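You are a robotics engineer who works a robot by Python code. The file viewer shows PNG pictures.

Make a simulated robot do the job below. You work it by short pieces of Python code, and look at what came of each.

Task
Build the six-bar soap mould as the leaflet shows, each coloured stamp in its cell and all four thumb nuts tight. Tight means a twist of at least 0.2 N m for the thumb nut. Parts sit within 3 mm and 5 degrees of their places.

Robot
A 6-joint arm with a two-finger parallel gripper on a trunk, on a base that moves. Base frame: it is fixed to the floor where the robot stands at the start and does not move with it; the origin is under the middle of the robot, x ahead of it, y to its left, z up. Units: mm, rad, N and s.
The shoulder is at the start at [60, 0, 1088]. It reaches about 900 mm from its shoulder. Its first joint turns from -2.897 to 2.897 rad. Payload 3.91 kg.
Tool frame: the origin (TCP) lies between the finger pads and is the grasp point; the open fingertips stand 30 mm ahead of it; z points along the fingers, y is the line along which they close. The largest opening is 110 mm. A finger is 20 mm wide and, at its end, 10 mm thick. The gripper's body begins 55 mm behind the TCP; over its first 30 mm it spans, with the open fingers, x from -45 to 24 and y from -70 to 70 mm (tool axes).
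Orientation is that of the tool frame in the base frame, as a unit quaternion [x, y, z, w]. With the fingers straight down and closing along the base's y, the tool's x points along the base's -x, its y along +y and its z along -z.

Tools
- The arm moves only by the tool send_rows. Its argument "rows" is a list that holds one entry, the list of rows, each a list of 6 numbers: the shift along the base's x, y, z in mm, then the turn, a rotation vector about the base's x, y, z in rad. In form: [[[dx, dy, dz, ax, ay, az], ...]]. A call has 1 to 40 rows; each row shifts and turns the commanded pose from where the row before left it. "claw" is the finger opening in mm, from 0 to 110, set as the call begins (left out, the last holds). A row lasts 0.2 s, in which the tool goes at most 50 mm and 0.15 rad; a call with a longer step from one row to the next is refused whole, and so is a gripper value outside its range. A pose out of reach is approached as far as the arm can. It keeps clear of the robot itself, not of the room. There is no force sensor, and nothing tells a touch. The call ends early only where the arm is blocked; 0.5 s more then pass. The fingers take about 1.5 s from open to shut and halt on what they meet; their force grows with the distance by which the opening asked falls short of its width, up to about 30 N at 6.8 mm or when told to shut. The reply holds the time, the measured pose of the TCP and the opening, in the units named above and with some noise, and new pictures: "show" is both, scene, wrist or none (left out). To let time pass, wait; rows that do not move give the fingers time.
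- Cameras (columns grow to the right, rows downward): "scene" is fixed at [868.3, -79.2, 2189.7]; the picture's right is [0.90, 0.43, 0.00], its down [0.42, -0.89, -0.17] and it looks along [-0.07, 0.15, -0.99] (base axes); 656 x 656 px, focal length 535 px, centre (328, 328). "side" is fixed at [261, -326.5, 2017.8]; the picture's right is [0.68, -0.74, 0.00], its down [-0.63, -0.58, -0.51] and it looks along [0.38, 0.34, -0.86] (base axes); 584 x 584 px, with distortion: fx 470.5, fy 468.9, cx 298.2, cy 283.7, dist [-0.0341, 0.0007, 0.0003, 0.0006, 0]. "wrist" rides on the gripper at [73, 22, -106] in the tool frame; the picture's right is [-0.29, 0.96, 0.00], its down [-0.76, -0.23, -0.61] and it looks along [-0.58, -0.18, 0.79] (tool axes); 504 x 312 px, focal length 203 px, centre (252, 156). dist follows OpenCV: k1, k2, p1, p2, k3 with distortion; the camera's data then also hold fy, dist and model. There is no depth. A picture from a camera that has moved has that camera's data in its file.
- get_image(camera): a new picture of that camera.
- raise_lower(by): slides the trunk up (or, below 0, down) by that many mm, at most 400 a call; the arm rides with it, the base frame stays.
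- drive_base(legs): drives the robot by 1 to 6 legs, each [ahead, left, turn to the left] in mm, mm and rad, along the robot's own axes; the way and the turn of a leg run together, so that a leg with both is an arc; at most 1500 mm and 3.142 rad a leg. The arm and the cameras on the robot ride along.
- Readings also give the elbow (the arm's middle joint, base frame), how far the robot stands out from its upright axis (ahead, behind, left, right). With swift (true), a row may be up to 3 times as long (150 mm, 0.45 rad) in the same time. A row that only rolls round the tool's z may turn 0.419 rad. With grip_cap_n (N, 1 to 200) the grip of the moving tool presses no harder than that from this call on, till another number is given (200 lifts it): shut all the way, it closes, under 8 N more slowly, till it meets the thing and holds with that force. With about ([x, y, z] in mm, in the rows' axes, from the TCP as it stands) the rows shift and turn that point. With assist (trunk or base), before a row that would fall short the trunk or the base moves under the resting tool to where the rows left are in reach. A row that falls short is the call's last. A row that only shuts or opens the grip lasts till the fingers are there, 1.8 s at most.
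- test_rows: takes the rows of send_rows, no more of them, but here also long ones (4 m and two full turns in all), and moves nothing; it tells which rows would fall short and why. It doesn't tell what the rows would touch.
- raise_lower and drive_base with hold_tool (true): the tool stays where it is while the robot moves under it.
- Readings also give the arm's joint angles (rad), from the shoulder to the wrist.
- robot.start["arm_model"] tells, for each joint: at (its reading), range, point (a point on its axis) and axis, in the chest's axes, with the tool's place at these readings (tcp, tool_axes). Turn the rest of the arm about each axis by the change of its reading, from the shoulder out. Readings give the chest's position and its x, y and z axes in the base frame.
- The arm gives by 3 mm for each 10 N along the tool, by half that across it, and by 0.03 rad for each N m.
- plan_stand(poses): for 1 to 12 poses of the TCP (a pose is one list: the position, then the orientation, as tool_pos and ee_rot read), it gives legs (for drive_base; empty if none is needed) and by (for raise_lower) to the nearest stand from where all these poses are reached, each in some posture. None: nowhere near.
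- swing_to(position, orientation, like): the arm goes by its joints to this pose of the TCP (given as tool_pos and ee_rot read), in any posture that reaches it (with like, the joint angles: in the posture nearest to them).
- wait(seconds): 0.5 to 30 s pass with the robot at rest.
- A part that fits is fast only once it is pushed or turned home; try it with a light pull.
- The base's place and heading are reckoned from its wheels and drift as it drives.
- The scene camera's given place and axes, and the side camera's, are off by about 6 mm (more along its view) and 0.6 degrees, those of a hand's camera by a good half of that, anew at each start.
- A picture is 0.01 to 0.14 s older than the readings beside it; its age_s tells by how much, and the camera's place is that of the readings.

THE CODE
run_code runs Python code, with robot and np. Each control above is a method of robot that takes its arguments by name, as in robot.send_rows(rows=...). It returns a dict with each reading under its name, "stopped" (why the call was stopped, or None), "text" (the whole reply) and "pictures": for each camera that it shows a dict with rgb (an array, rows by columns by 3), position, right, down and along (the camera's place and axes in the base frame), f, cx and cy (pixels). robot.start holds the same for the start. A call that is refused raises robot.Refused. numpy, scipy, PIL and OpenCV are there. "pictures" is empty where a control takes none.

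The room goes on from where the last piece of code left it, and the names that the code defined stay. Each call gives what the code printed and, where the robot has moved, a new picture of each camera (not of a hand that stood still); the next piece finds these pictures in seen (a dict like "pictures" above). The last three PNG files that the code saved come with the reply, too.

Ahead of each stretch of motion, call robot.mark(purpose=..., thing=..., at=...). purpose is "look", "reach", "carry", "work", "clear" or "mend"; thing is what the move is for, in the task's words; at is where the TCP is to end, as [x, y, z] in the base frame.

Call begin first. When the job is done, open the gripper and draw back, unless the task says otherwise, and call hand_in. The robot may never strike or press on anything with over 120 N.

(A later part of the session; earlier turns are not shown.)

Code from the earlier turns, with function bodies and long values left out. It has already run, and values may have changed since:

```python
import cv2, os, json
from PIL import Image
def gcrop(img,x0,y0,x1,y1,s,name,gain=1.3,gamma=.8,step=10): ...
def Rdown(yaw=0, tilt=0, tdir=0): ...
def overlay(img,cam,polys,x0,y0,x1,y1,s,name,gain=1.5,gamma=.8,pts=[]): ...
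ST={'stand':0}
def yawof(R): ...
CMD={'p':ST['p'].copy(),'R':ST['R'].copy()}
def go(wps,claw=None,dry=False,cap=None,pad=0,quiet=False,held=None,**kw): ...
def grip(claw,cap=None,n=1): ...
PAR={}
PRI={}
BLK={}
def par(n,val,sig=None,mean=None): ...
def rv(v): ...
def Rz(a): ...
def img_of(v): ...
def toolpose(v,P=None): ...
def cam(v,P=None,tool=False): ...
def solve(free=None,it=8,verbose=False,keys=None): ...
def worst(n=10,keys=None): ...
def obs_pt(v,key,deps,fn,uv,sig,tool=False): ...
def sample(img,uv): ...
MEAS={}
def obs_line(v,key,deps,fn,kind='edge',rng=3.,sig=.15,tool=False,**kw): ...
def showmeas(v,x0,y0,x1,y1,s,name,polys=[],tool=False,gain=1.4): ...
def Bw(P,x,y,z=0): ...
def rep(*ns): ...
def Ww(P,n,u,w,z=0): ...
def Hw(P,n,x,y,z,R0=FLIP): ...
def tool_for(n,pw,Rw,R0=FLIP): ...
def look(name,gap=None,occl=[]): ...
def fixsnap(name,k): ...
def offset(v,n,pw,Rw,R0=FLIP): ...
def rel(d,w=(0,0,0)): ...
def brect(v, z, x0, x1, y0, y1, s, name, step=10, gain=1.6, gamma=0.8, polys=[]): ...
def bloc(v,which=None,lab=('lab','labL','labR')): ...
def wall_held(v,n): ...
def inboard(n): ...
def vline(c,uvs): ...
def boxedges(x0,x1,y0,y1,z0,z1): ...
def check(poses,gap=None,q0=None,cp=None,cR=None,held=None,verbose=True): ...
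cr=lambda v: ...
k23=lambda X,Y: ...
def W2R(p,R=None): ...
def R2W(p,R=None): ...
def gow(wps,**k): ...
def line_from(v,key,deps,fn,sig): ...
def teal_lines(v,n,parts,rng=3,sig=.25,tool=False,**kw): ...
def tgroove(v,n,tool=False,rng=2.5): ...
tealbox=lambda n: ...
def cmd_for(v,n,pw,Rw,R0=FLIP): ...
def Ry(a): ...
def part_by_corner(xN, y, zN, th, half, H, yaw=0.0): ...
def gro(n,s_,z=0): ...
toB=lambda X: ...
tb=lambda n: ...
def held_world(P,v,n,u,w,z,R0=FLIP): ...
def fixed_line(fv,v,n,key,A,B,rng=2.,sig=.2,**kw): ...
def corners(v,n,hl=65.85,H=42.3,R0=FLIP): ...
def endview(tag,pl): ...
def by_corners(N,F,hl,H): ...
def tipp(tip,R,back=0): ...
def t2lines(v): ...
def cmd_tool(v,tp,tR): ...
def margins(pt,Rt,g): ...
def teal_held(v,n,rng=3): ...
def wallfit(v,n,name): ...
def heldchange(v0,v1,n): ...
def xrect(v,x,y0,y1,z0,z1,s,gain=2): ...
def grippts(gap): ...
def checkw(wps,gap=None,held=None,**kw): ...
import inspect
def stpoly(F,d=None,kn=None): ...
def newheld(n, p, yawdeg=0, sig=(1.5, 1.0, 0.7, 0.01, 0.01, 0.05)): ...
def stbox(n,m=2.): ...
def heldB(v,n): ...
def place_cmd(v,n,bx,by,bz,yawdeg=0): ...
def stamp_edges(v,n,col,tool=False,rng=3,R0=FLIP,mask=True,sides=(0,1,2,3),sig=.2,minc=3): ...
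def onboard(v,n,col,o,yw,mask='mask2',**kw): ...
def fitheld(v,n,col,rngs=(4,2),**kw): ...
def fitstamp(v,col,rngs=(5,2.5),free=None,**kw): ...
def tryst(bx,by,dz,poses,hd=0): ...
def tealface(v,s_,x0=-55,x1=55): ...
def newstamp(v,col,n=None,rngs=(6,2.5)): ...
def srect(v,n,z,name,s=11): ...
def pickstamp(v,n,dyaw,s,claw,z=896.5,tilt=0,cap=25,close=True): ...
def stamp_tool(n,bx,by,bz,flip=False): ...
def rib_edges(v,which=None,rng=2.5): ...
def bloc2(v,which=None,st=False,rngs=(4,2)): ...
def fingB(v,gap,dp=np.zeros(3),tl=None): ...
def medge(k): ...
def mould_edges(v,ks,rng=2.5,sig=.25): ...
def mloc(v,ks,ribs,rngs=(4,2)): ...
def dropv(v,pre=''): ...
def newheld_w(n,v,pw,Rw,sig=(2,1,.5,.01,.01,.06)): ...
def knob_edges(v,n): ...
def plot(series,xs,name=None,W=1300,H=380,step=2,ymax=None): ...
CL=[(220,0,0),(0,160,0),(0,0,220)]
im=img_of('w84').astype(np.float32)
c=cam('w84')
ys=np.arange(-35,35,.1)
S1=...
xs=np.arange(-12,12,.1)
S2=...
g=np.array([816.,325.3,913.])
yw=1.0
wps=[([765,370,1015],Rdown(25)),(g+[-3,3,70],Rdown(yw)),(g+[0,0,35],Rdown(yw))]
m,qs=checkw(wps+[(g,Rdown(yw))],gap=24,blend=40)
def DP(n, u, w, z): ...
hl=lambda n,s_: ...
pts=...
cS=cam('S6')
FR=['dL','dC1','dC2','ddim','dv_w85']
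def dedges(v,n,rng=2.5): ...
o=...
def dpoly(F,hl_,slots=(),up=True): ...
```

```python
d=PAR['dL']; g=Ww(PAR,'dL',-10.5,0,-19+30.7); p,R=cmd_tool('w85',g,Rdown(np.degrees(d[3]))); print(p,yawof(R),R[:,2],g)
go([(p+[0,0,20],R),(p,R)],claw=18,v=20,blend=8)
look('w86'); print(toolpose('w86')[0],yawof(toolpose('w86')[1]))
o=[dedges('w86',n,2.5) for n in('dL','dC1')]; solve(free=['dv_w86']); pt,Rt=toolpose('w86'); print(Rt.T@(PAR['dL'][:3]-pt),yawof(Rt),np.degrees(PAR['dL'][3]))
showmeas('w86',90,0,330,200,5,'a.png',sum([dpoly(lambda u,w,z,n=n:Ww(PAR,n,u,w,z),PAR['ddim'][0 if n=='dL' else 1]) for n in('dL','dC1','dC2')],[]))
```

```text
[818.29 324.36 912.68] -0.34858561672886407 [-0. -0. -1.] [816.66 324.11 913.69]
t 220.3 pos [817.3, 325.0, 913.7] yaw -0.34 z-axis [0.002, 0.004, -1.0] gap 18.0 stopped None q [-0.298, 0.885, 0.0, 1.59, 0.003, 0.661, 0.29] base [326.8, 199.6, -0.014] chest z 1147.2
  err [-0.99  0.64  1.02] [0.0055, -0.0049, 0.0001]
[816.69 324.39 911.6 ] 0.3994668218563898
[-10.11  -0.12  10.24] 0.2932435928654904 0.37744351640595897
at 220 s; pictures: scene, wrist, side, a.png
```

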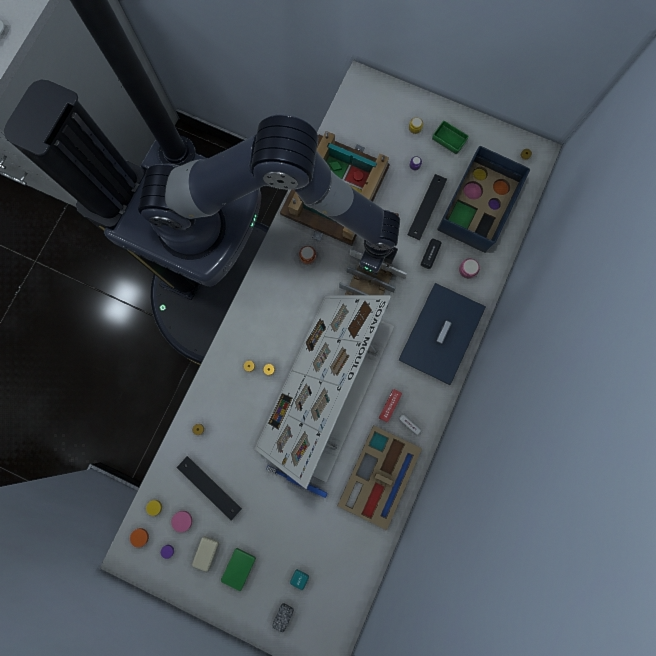

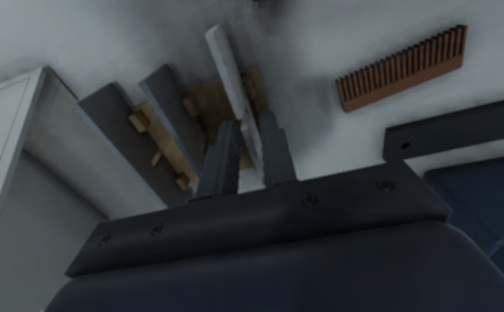

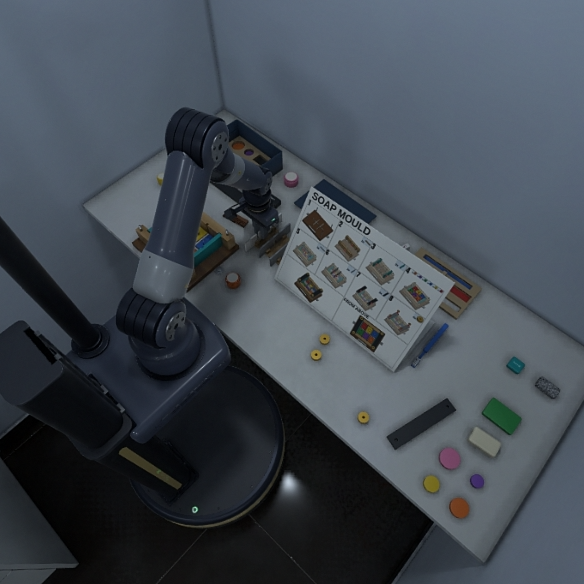

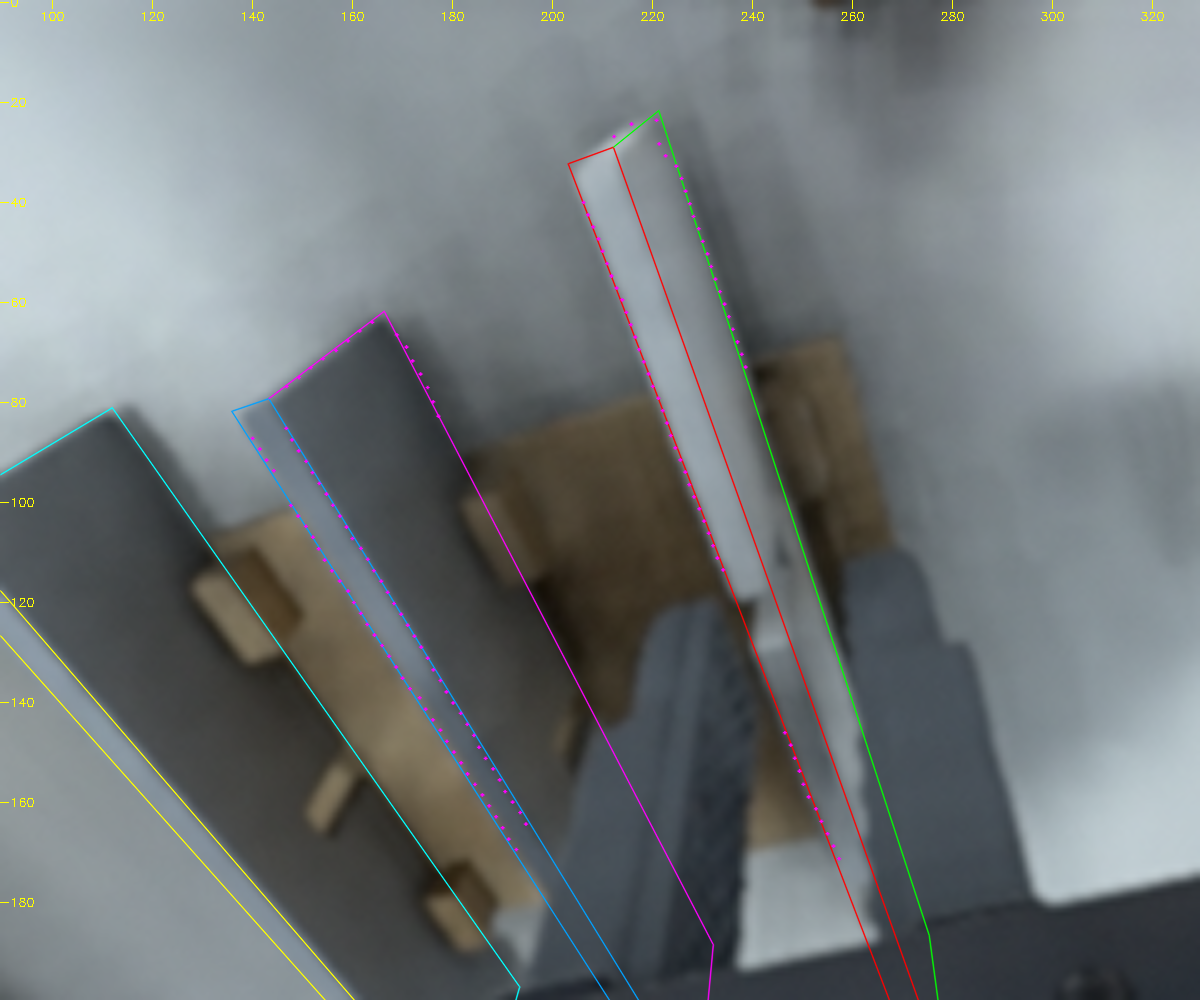

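```python
solve(free=FR+['dv_w86']); rep('ddim','dL','dC1','dC2')
grip(0,cap=200)
look('w87'); d=PAR['dL']; newheld_w('hL','w86',d[:3],Rz(d[3]),sig=(1,.3,.7,.005,.01,.005)); PAR['hL'][1]=PRI['hL'][0][1]=0.1; PAR['hL'][[3,5]]=0; PRI['hL'][0][[3,5]]=0
mid=lambda n,hl_,bx,by,bz,yawdeg:tool_for(n,Bw(PAR,bx,by,bz+PAR['ddim'][3]),Rz(PAR['board'][3]+np.radians(yawdeg)))
tp,tR=mid('hL',0,0,-.55,0,90); hp,_=mid('hL',0,0,-.55,42+7,90); print(tp,hp,yawof(tR),tR[:,2])
pw,Rw=R2W(CMD['p'],CMD['R']); Rh=rv([-.002,-.006,0])@tR
wps=[(pw+[0,0,45],Rw),(pw+[-12,12,105],Rdown(8)),(hp+[25,-20,45],Rdown(80)),(hp+[0,0,25],Rh),(hp,Rh)]
HB=np.array([Hw(PAR,'hL',u,0,z) for u in np.linspace(-77,77,9) for z in(0,-38)])
m,qs=checkw(wps,gap=5,blend=40,held=HB)
if m[:,1:3].min()>30 and 2<ST['gap']<6:
    robot.mark(purpose='carry',thing='long divider',at=[float(x) for x in W2R(tp)])
    gow(wps,blend=40)
    look('w88',occl=[np.array([Hw(PAR,'hL',u,w,z) for u in(-78,78) for w in(-3.5,3.5) for z in(1,-39)])])
    showmeas('w88',0,0,504,220,3,'a.png',[[Bw(PAR,-60,s_*25.5),Bw(PAR,60,s_*25.5)] for s_ in(1,-1)]+dpoly(lambda u,w,z:held_world(PAR,'w88','hL',u,w,z),PAR['ddim'][0]))
```

```text
ddim [76.9199, 65.8767, 2.262, 38.8187, 3.4041] sd [0.326, 0.458, 0.035, 0.318, 0.266]
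dL [827.0053, 324.2307, 901.8118, 0.0071] sd [0.354, 0.316, 0.689, 0.002]
dC1 [827.4695, 279.4938, 901.5785, 0.0075] sd [0.477, 0.33, 0.677, 0.003]
dC2 [827.8647, 234.2911, 901.4331, 0.0011] sd [0.501, 0.483, 0.708, 0.003]
t 221.1 pos [817.3, 325.4, 913.9] yaw -0.34 z-axis [0.0, 0.002, -1.0] gap 4.0 stopped None q [-0.3, 0.885, 0.0, 1.59, 0.003, 0.663, 0.291] base [326.8, 199.6, -0.014] chest z 1147.2
hL [-10.04  -0.16  10.08] [-0.05  0.12 -0.05]
[650.58 457.47 927.96] [650.58 457.47 976.96] 90.52103811645762 [-0.  0. -1.]
n 18 ikerr 0.0 arm-leaf 84 grip-leaf 70 back 240 left 298 zmin 878.1 
 q min [-0.79  0.52  0.    1.59 -0.01  0.67 -0.78] 
 q max [-0.3   0.86  0.    1.85  0.    0.88  0.29] end [-0.79  0.61  0.    1.85 -0.01  0.67 -0.78]
t 225.0 pos [653.1, 460.7, 977.1] yaw 89.84 z-axis [0.0028, 0.0085, -1.0] gap 4.0 stopped None q [-0.791, 0.611, 0.0, 1.859, 0.01, 0.665, -0.798] base [326.8, 199.6, -0.014] chest z 1147.2
  err [-1.    0.53  0.14] [0.0085, 0.0031, 0.0022]
at 225 s; pictures: scene, wrist, side, a.png
```

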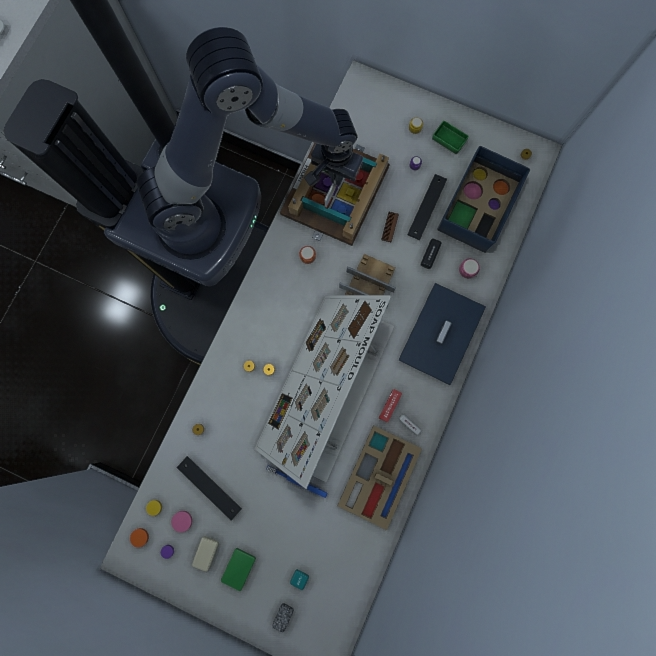

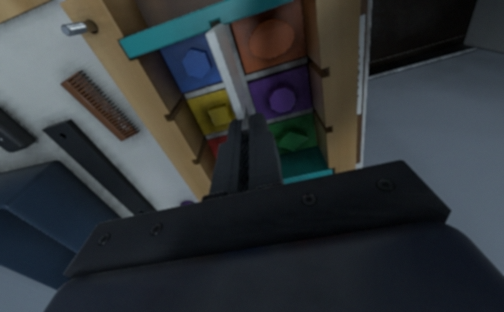

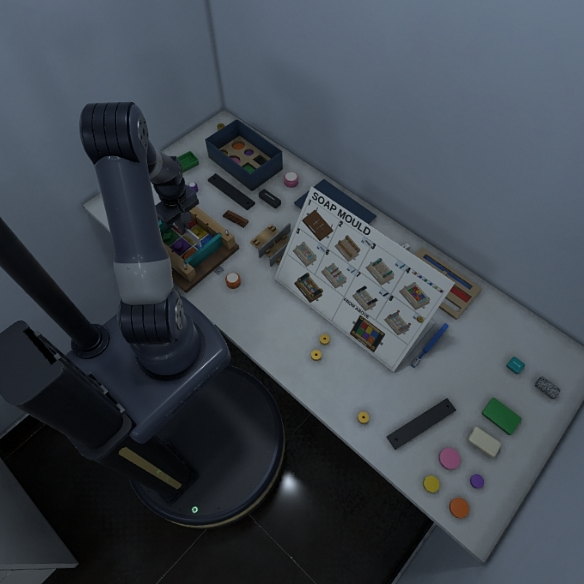

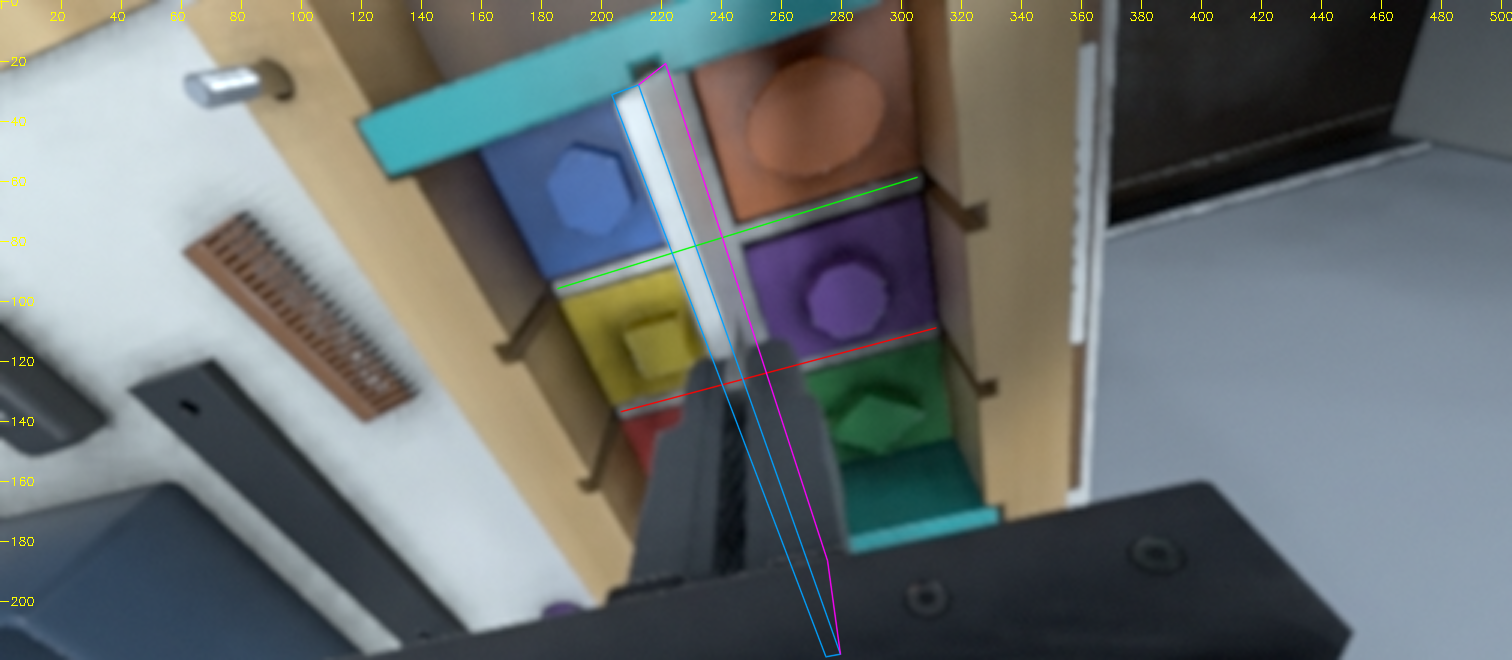

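```python
mloc('w88',['Bi','Bo','Fi','Ri','Ro','Li'],['cx4','cx3','cx1'])
H=PAR['mo'][9]; T=[]
for v in('w81','w82','w58','w59','w47','w88'): T.append(brect(v,H,-10,10,-88,-68,13,None,step=2,gain=1.8))
B=[]
for v in('w46','w47','w53','w54','w64','w66'): B.append(brect(v,H,-10,10,67,87,13,None,step=2,gain=1.8))
Image.fromarray(np.vstack([np.hstack(T),np.hstack(B)])).save('a.png')
def held_div(v,n,rng=2.,long=True,ends=True):
    e=(lambda P:P['ddim'][0 if long else 1]); F=lambda P,u,w,z:Hw(P,n,u,w*P['ddim'][2],-z*P['ddim'][3]); o=[]; kw=dict(tool=True,mask='mask2',minc=3)
    u1=-31 if long else -20
    o.append(obs_line(v,n+'tl',[n,'ddim'],lambda P:(F(P,-e(P)+3,-1,0),F(P,u1,-1,0)),'edge',rng,.2,**kw))
    o.append(obs_line(v,n+'tr',[n,'ddim'],lambda P:(F(P,-e(P)+3,1,0),F(P,u1,1,0)),'edge',1.5,.2,**kw))
    o.append(obs_line(v,n+'br',[n,'ddim'],lambda P:(F(P,-e(P)+3,1,1),F(P,u1,1,1)),'edge',rng,.3,**kw))
    o.append(obs_line(v,n+'en',[n,'ddim'],lambda P:(F(P,-e(P),1,.15),F(P,-e(P),1,.9)),'edge',rng,.3,step=1.2,**kw))
    o.append(obs_line(v,n+'et',[n,'ddim'],lambda P:(F(P,-e(P),-.6,0),F(P,-e(P),.6,0)),'edge',rng,.3,step=1.2,**kw))
    return o
for r_ in(2.5,1.5): o=held_div('w88','hL',r_); solve(free=['hL'])
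print(o); rep('hL'); worst(6,lambda k:k[0]=='w88'); corners('w88','hL',*PAR['ddim'][[0,3]])
showmeas('w88',185,5,275,135,8,'b.png',dpoly(lambda u,w,z:held_world(PAR,'w88','hL',u,w,z),PAR['ddim'][0]))
```

```text
{'Bi': 40, 'Bo': 14, 'Fi': 52, 'Ri': 47, 'Ro': 39, 'Li': 14} 83 [1.0689, -0.6704, -1.6227, 0.005, 0.0009, 0.005]
[(('w88', 'cx1+1'), np.float64(2.5), np.float64(2.5)), (('w88', 'mBo0'), np.float64(2.2), np.float64(1.2)), (('w88', 'cx4+1'), np.float64(1.9), np.float64(1.8)), (('w88', 'cx3-1'), np.float64(1.4), np.float64(-1.3))]
[31, 31, 18, 7, 4]
hL [-10.3531, 0.2803, 9.9259, -0.0015, 0.0127, 0.001] sd [0.072, 0.171, 0.614, 0.003, 0.005, 0.003]
[(('w88', 'cx1+1'), np.float64(2.5), np.float64(2.5)), (('w88', 'hLet'), np.float64(2.5), np.float64(1.3)), (('w88', 'mBo0'), np.float64(2.2), np.float64(1.2)), (('w88', 'cx4+1'), np.float64(1.9), np.float64(1.8)), (('w88', 'hLen'), np.float64(1.7), np.float64(-0.9)), (('w88', 'cx3-1'), np.float64(1.4), np.float64(-1.3))]
bottom corners [ -1.03 -76.39  46.27] [-1.82 77.44 46.56] top mid [-1.38  0.45 85.24]
at 225 s; pictures: a.png, b.png
```

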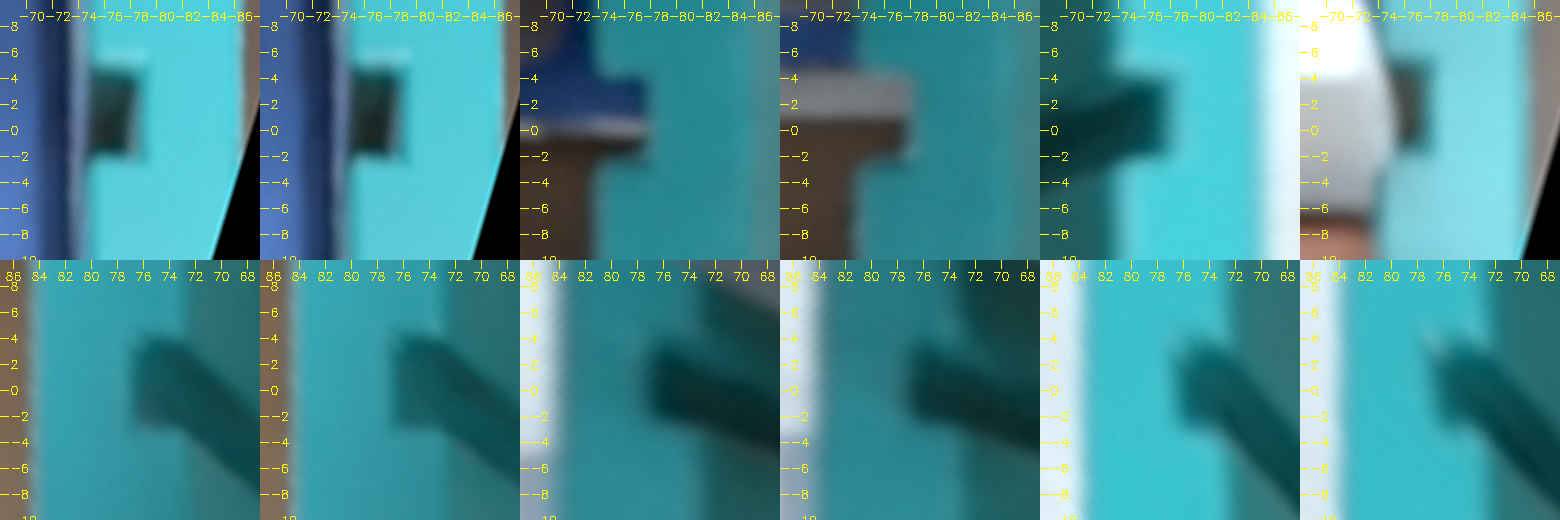

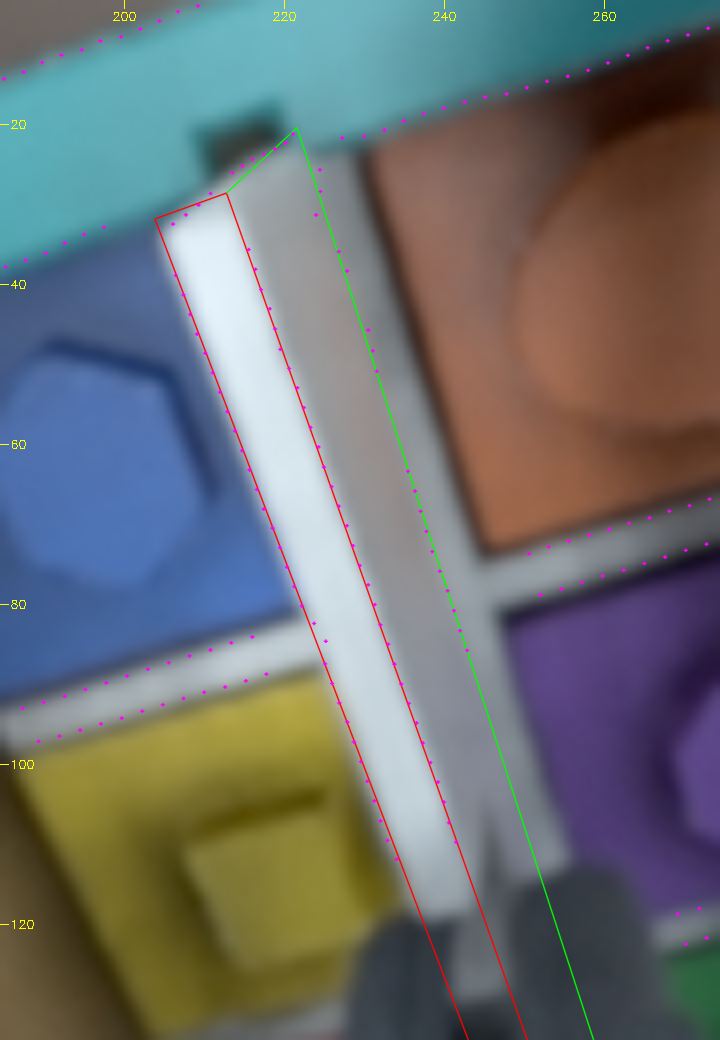

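```python
hlL,Hd=PAR['ddim'][[0,3]]
def divgo(v,n,N,F,hl_,v_=3,keep_tilt=False):
    pw_,Rw_=by_corners(N,F,hl_,PAR['ddim'][3]); d,w=offset(v,n,pw_,Rw_); p,R=cmd_for(v,n,pw_,Rw_); return p,R
p,R=divgo('w88','hL',[1.1,-.65-hlL,46.0],[.55,-.65+hlL,46.0],hlL)
go([(p,R)],v=3)
DOC=lambda n,hl_:np.array([Hw(PAR,n,u,w,z) for u in(-hl_-1,hl_+1) for w in(-3.5,3.5) for z in(1,-39.5)])
look('w89',occl=[DOC('hL',hlL)]); mloc('w89',['Bi','Fi','Ri','Ro','Li'],['cx4','cx3','cx1']); o=held_div('w89','hL',1.5); solve(free=['hL']); corners('w89','hL',hlL,Hd)
showmeas('w89',185,5,255,65,14,'a.png',dpoly(lambda u,w,z:held_world(PAR,'w89','hL',u,w,z),hlL)+[[Bw(PAR,-2.3,-73.9,42),Bw(PAR,-2.3,-78.2,42),Bw(PAR,4.6,-78.2,42),Bw(PAR,4.6,-73.9,42)]])
gcrop(img_of('w89'),185,5,255,65,14,'b.png',gain=1.5)
```

```text
to go [ 2.21 -1.08 -0.42] rot [-0.0019, -0.0013, -0.0016]
t 225.7 pos [654.5, 459.0, 976.8] yaw 89.84 z-axis [0.0028, 0.0113, -0.9999] gap 4.0 stopped None q [-0.784, 0.611, 0.0, 1.855, 0.01, 0.665, -0.805] base [326.8, 199.6, -0.014] chest z 1147.2
  err [-1.76 -0.07  0.23] [0.0132, 0.0044, 0.0038]
{'Bi': 39, 'Fi': 52, 'Ri': 47, 'Ro': 40, 'Li': 10} 79 [0.1722, 0.2142, -2.1702, 0.0038, 0.0006, 0.0034]
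[(('w89', 'cx1+1'), np.float64(2.3), np.float64(2.3)), (('w89', 'cx4+1'), np.float64(1.7), np.float64(1.7)), (('w89', 'cx4-1'), np.float64(1.7), np.float64(-1.6)), (('w89', 'cx3-1'), np.float64(1.3), np.float64(-1.3))]
bottom corners [  1.25 -77.81  46.77] [ 0.57 76.03 46.92] top mid [ 0.84 -0.93 85.66]
at 226 s; pictures: scene, wrist, side, a.png, b.png
```

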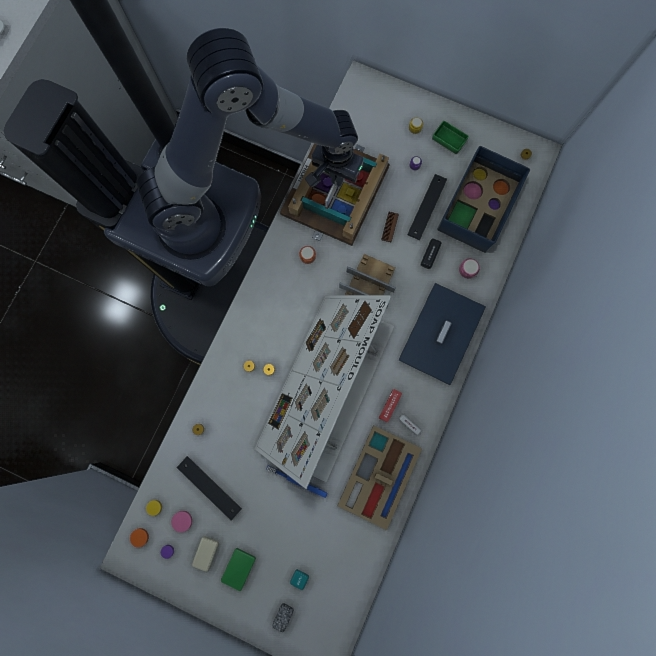

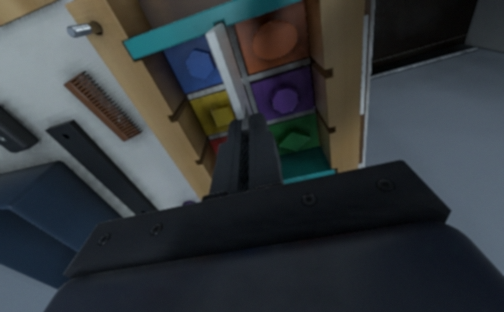

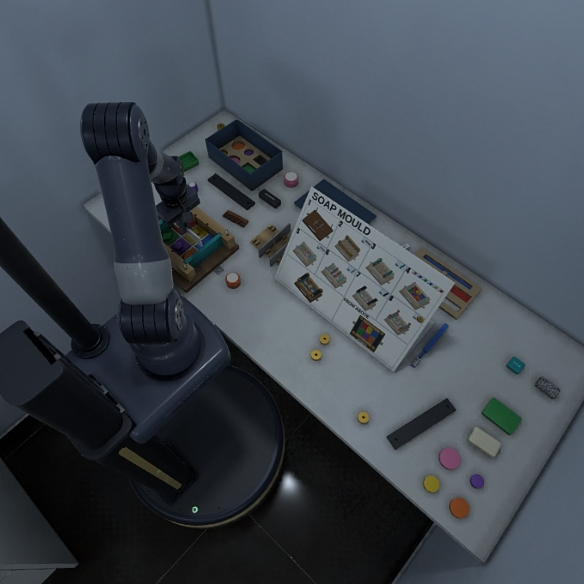

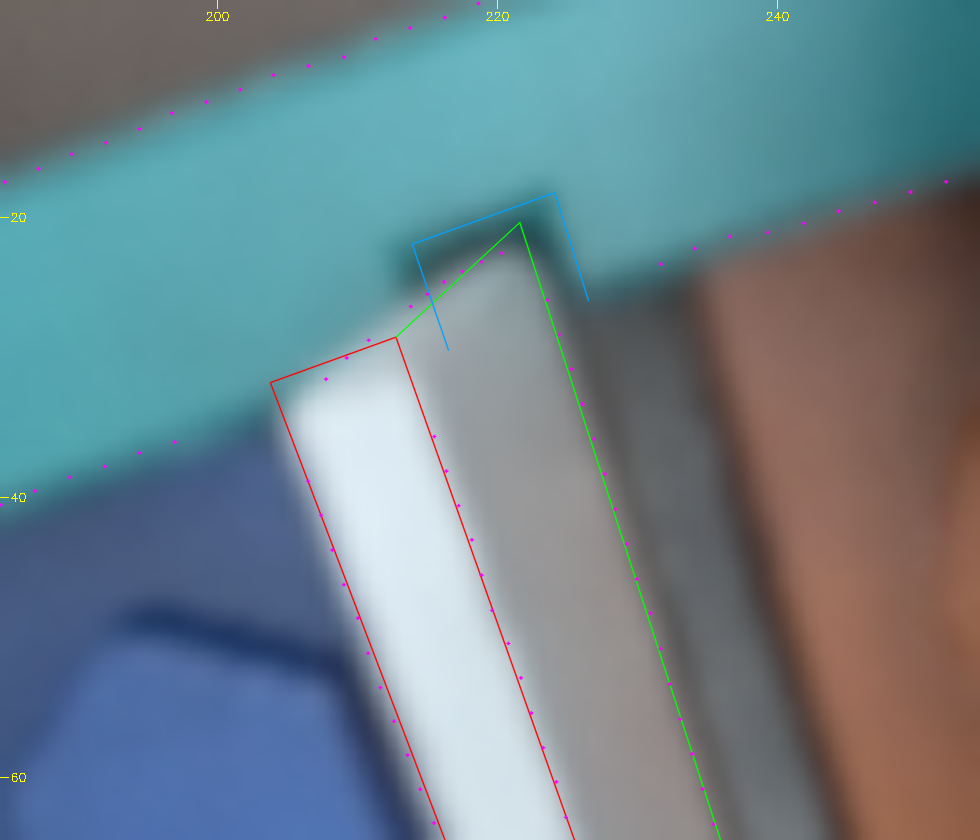

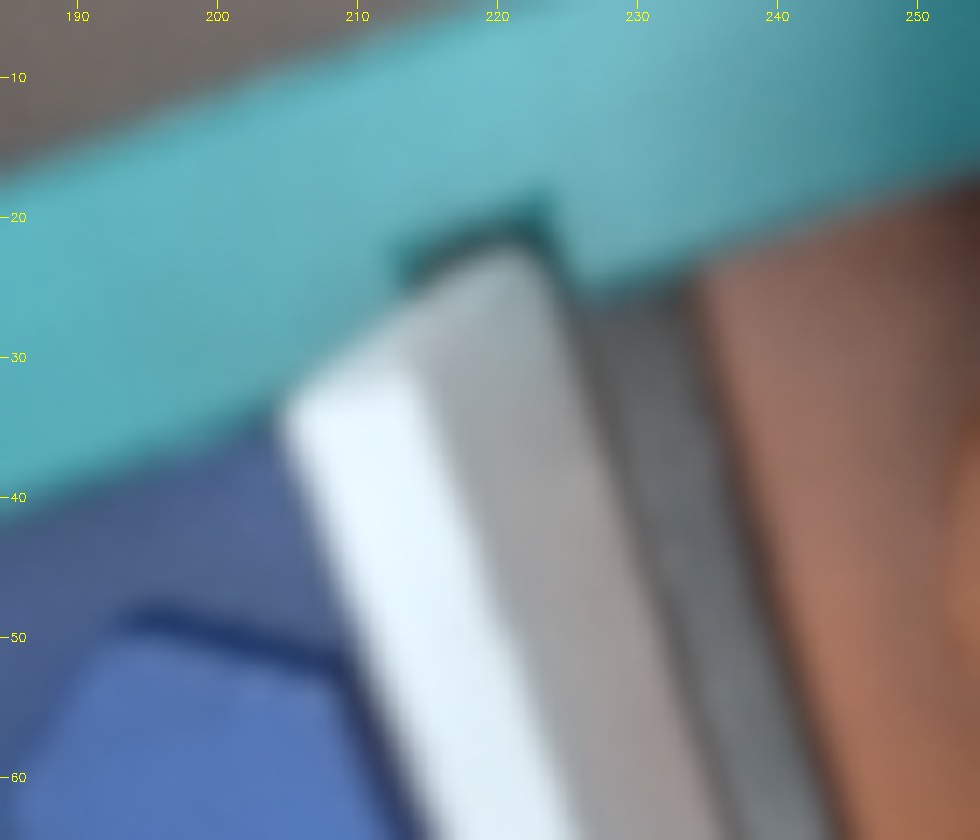

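```python
e0=ST['p']-CMD['p']; go([rel([0,.15,-10])],v=4)
look('w90',occl=[DOC('hL',hlL)]); mloc('w90',['Bi','Fi','Ri','Ro'],['cx4','cx3','cx1'])
def recheck(v,n,hl_,long=True):
    par('hx',PAR[n],[.7,.1,.3,.002,.05,.003]); 
    for k in [k for k in BLK if 'hx' in BLK[k][0]]: BLK.pop(k); MEAS.pop(k,None)
    for r_ in(3,1.5): o=held_div(v,'hx',r_,long); solve(free=['hx'])
    print(o,'in-hand change',np.round(PAR['hx']-PAR[n],3).tolist()); corners(v,'hx',hl_,Hd)
recheck('w90','hL',hlL)
gcrop(img_of('w90'),165,0,295,135,7,'b.png',gain=1.5)
```

```text
t 226.5 pos [655.7, 459.3, 966.7] yaw 89.84 z-axis [0.0028, 0.0085, -1.0] gap 4.0 stopped None q [-0.785, 0.637, 0.0, 1.857, 0.01, 0.639, -0.803] base [326.8, 199.7, -0.014] chest z 1147.2
  err [-0.56  0.08  0.13] [0.0104, 0.0044, 0.0038]
{'Bi': 40, 'Fi': 52, 'Ri': 51, 'Ro': 41} 86 [-0.2395, -1.2289, -1.7509, 0.003, 0.0035, 0.0047]
[(('w90', 'cx1+1'), np.float64(2.1), np.float64(2.1)), (('w90', 'cx3-1'), np.float64(1.5), np.float64(-1.5)), (('w90', 'cx4+1'), np.float64(1.4), np.float64(1.4)), (('w90', 'cx4-1'), np.float64(1.4), np.float64(-1.4))]
[31, 30, 25, 7, 3] in-hand change [0.233, 0.087, 0.136, 0.0, 0.041, 0.006]
bottom corners [  0.65 -79.02  40.11] [ 0.88 74.69 33.84] top mid [ 0.83 -0.58 75.76]
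at 227 s; pictures: scene, wrist, side, b.png
```

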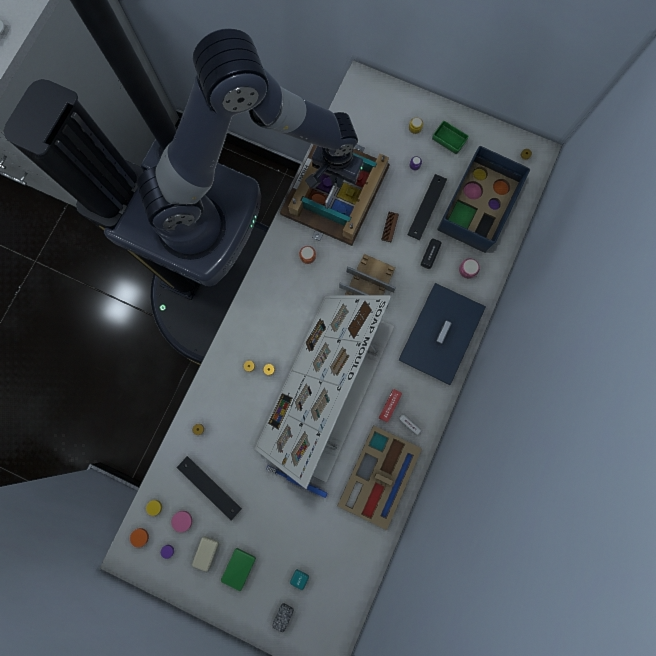

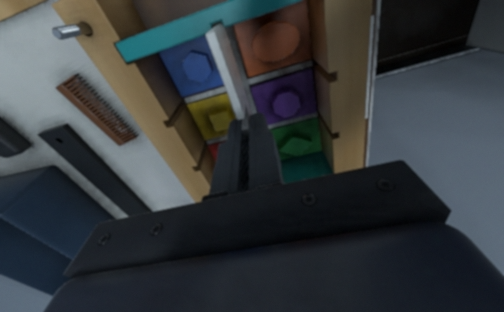

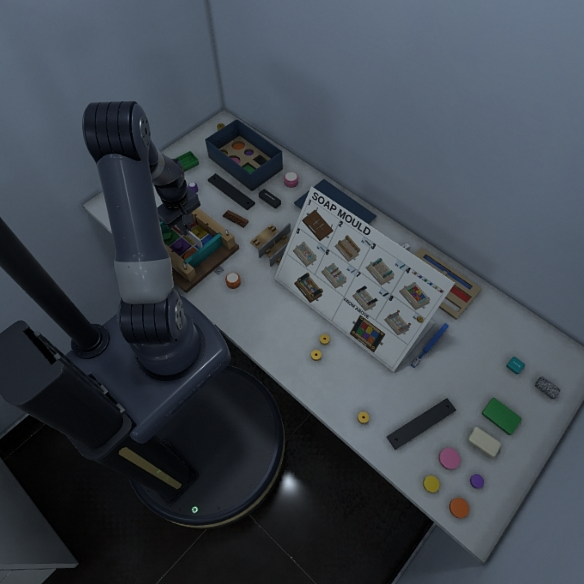

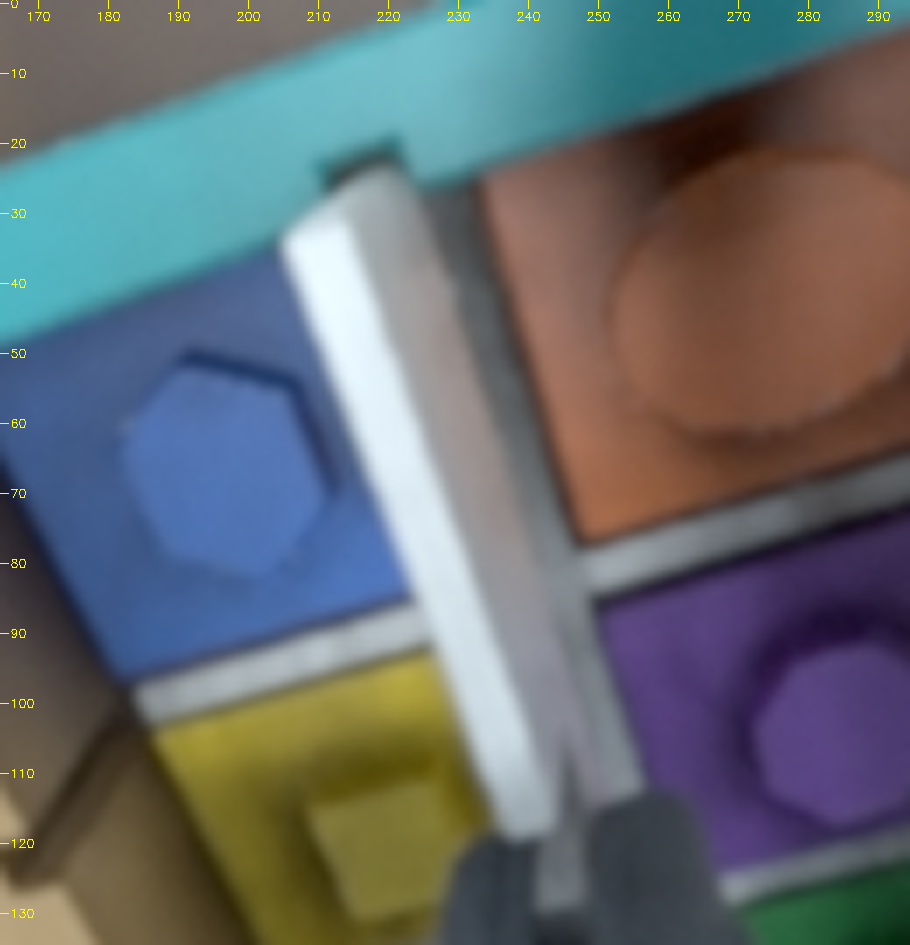

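```python
def cmpv(a,b,x0,y0,x1,y1,s,name):
    A=gcrop(img_of(a),x0,y0,x1,y1,s,None,gain=1.4); B=gcrop(img_of(b),x0,y0,x1,y1,s,None,gain=1.4)
    g=lambda I:cv2.cvtColor(I,cv2.COLOR_RGB2GRAY); Image.fromarray(np.hstack([A,B,np.dstack([g(A),g(B),g(B)])])).save(name)
cmpv('w89','w90',195,10,260,135,7,'a.png')
for v in('w88','w89','w90'):
    for k in('tl','tr'):
        kk=(v,('hx' if v=='w90' else 'hL')+k); uv=MEAS[kk]; pf=np.polyfit(uv[:,1],uv[:,0],1); print(v,k,np.polyval(pf,[35,110]).round(2))
fixsnap('D7','D'); overlay(img_of('D7'),cam('D7'),dpoly(lambda u,w,z:held_world(PAR,'w90','hL',u,w,z),hlL),150,190,240,280,10,'b.png',gain=2)
```

```text
w88 tl [205.33 233.86]
w88 tr [215.56 242.15]
w89 tl [205.12 233.85]
w89 tr [215.58 242.11]
w90 tl [205.27 233.86]
w90 tr [215.6  242.14]
at 227 s; pictures: a.png, b.png
```

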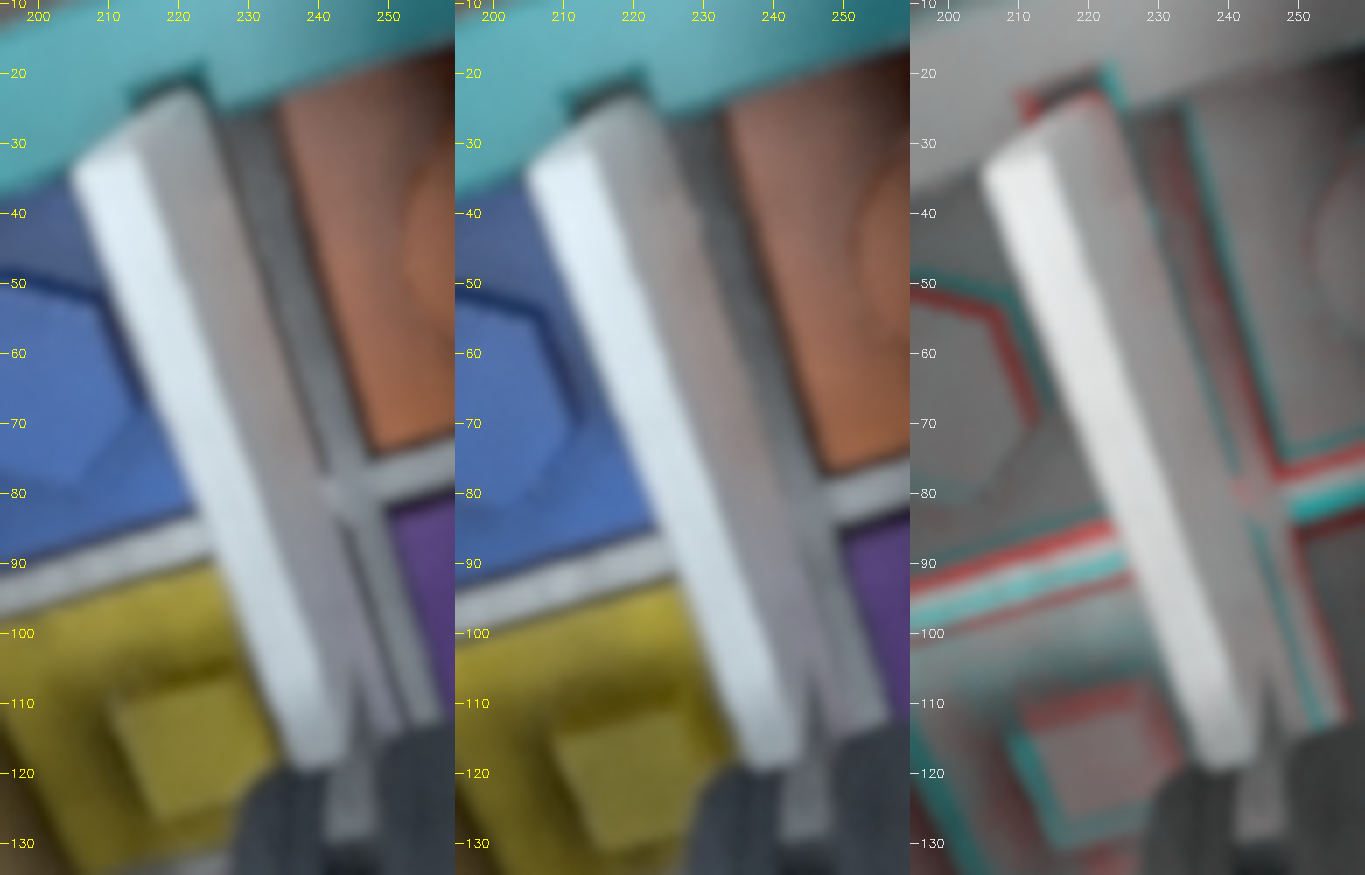

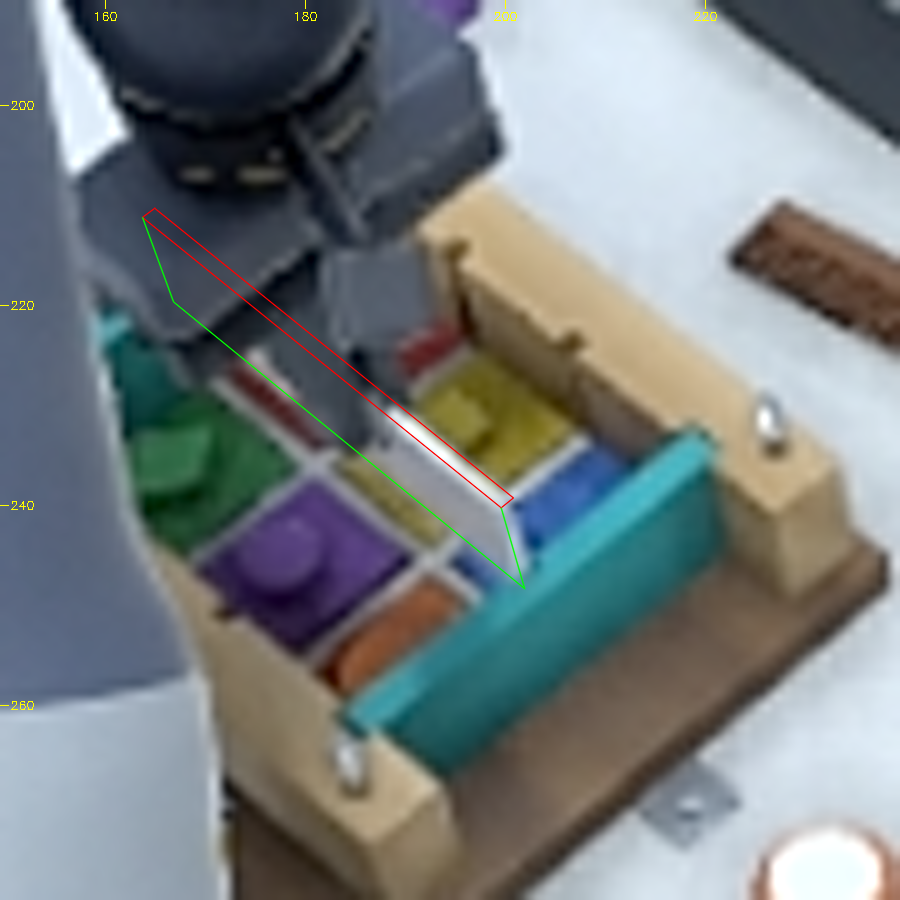

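```python
dropv('w90','hx'); corners('w90','hL',hlL,Hd)
go([rel([-.3,0,-33])],v=9)
look('w91',occl=[DOC('hL',hlL)]); mloc('w91',['Bi','Fi','Ri','Ro'],['cx4','cx3','cx1']); corners('w91','hL',hlL,Hd)
cmpv('w90','w91',195,10,260,135,7,'a.png')
```

```text
bottom corners [  1.19 -77.25  37.04] [ 0.48 76.59 37.13] top mid [ 0.91 -0.35 75.9 ]
t 227.7 pos [655.2, 458.7, 933.8] yaw 89.84 z-axis [0.0028, 0.0085, -1.0] gap 4.0 stopped None q [-0.785, 0.724, 0.0, 1.861, 0.012, 0.546, -0.805] base [326.8, 199.6, -0.014] chest z 1147.2
  err [-0.76 -0.52  0.23] [0.0104, 0.0044, 0.0038]
{'Bi': 44, 'Fi': 3, 'Ri': 72, 'Ro': 56} 86 [1.4634, -0.6272, -1.3741, 0.001, 0.0033, 0.0041]
[(('w91', 'cx1+1'), np.float64(2.3), np.float64(2.3)), (('w91', 'cx3-1'), np.float64(2.2), np.float64(-2.1)), (('w91', 'mFi1'), np.float64(1.9), np.float64(-0.4)), (('w91', 'cx4-1'), np.float64(1.2), np.float64(-1.2))]
bottom corners [  0.36 -77.57   4.62] [-0.31 76.27  4.47] top mid [ 0.14 -0.62 43.37]
at 228 s; pictures: scene, wrist, side, a.png
```

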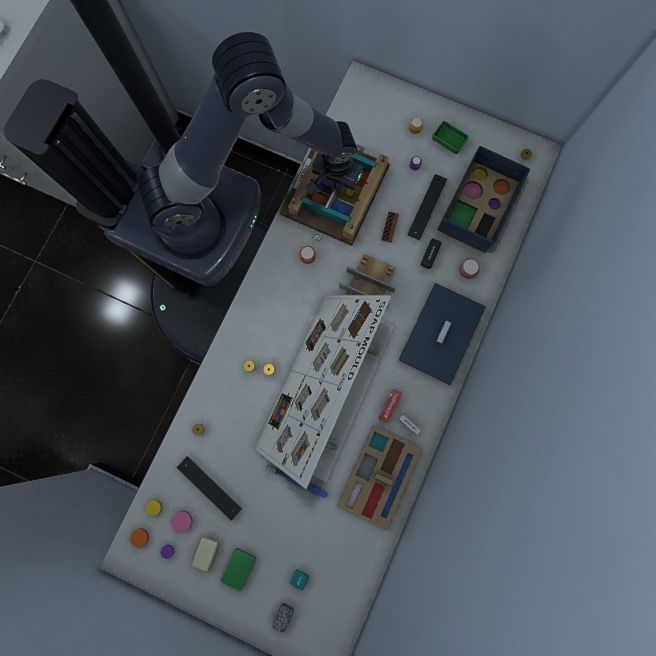

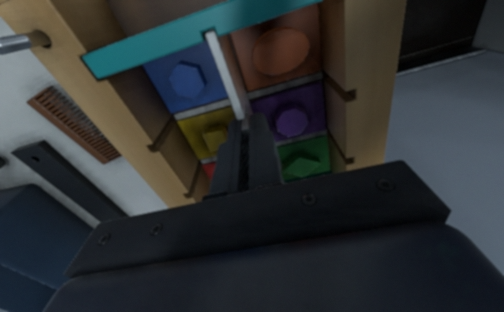

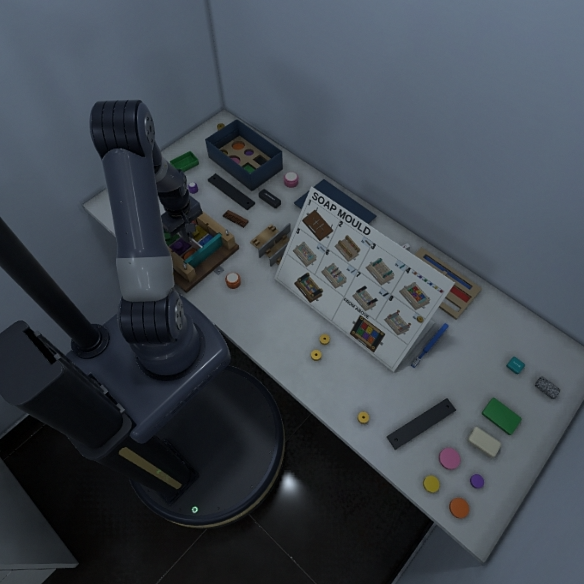

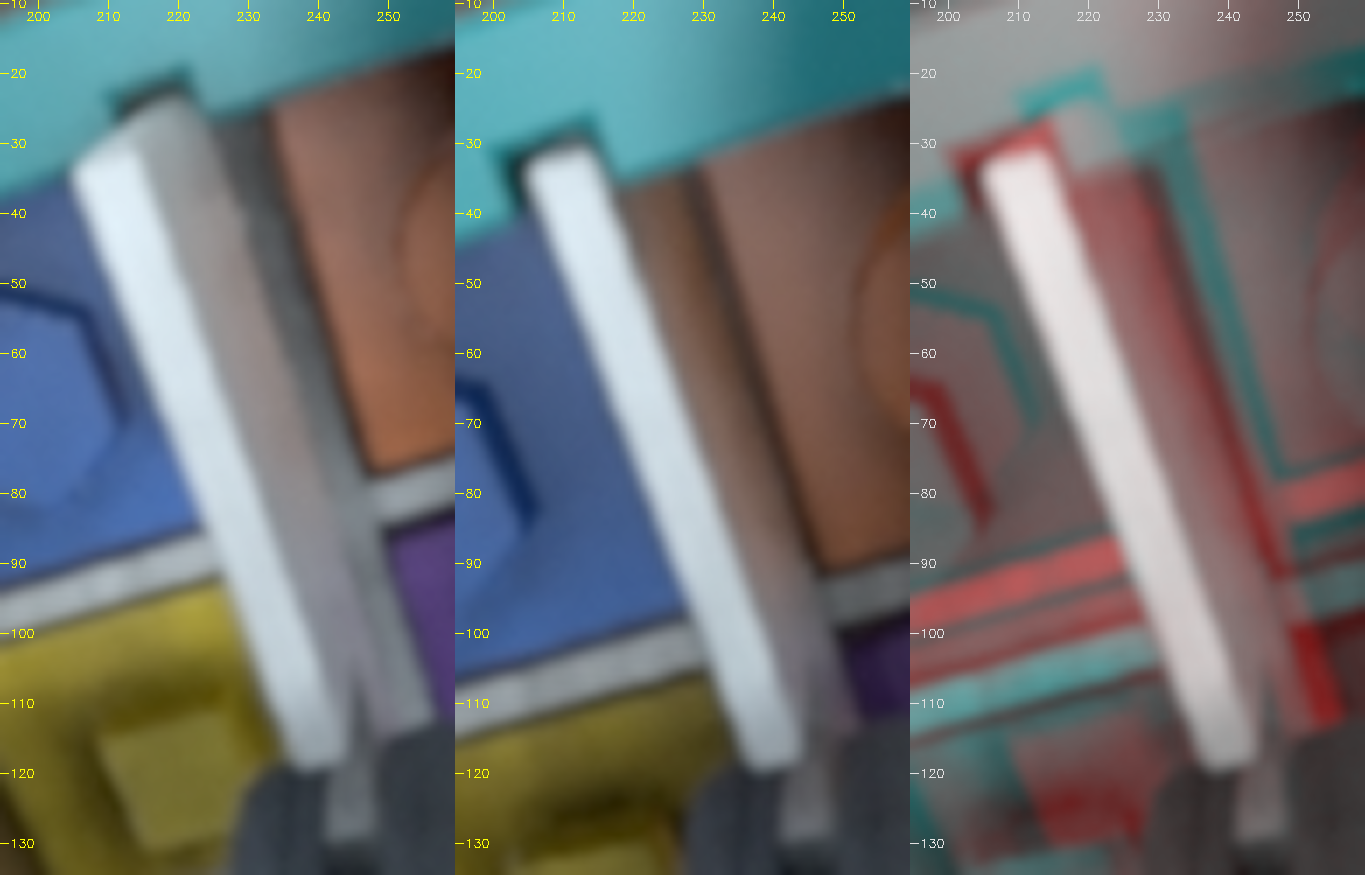

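```python
robot.mark(purpose='work',thing='long divider',at=[float(x) for x in CMD['p']+[0,0,-6.5]])
go([rel([.2,0,-6.5])],v=3)
look('w92',occl=[DOC('hL',hlL)]); mloc('w92',['Bi','Ri','Ro'],['cx4','cx3','cx1']); corners('w92','hL',hlL,Hd)
cmpv('w91','w92',195,10,260,135,7,'a.png')
```

```text
t 228.5 pos [655.5, 459.7, 930.3] yaw 89.84 z-axis [0.0042, 0.0014, -1.0] gap 4.0 stopped None q [-0.789, 0.737, 0.0, 1.854, 0.0, 0.545, -0.792] base [326.8, 199.6, -0.014] chest z 1148.3
  err [-0.66  0.48  3.23] [0.0033, 0.0031, 0.0037]
{'Bi': 45, 'Ri': 72, 'Ro': 53} 89 [0.5487, 0.2407, -1.0915, 0.0032, 0.0032, 0.0047]
[(('w92', 'cx1+1'), np.float64(2.0), np.float64(2.0)), (('w92', 'cx3-1'), np.float64(1.8), np.float64(-1.8)), (('w92', 'mRo0'), np.float64(1.3), np.float64(1.2)), (('w92', 'cx4-1'), np.float64(1.2), np.float64(-1.2))]
bottom corners [  1.76 -77.09   1.94] [ 0.76 76.74  0.9 ] top mid [ 1.3   0.09 40.24]
at 229 s; pictures: scene, wrist, side, a.png
```

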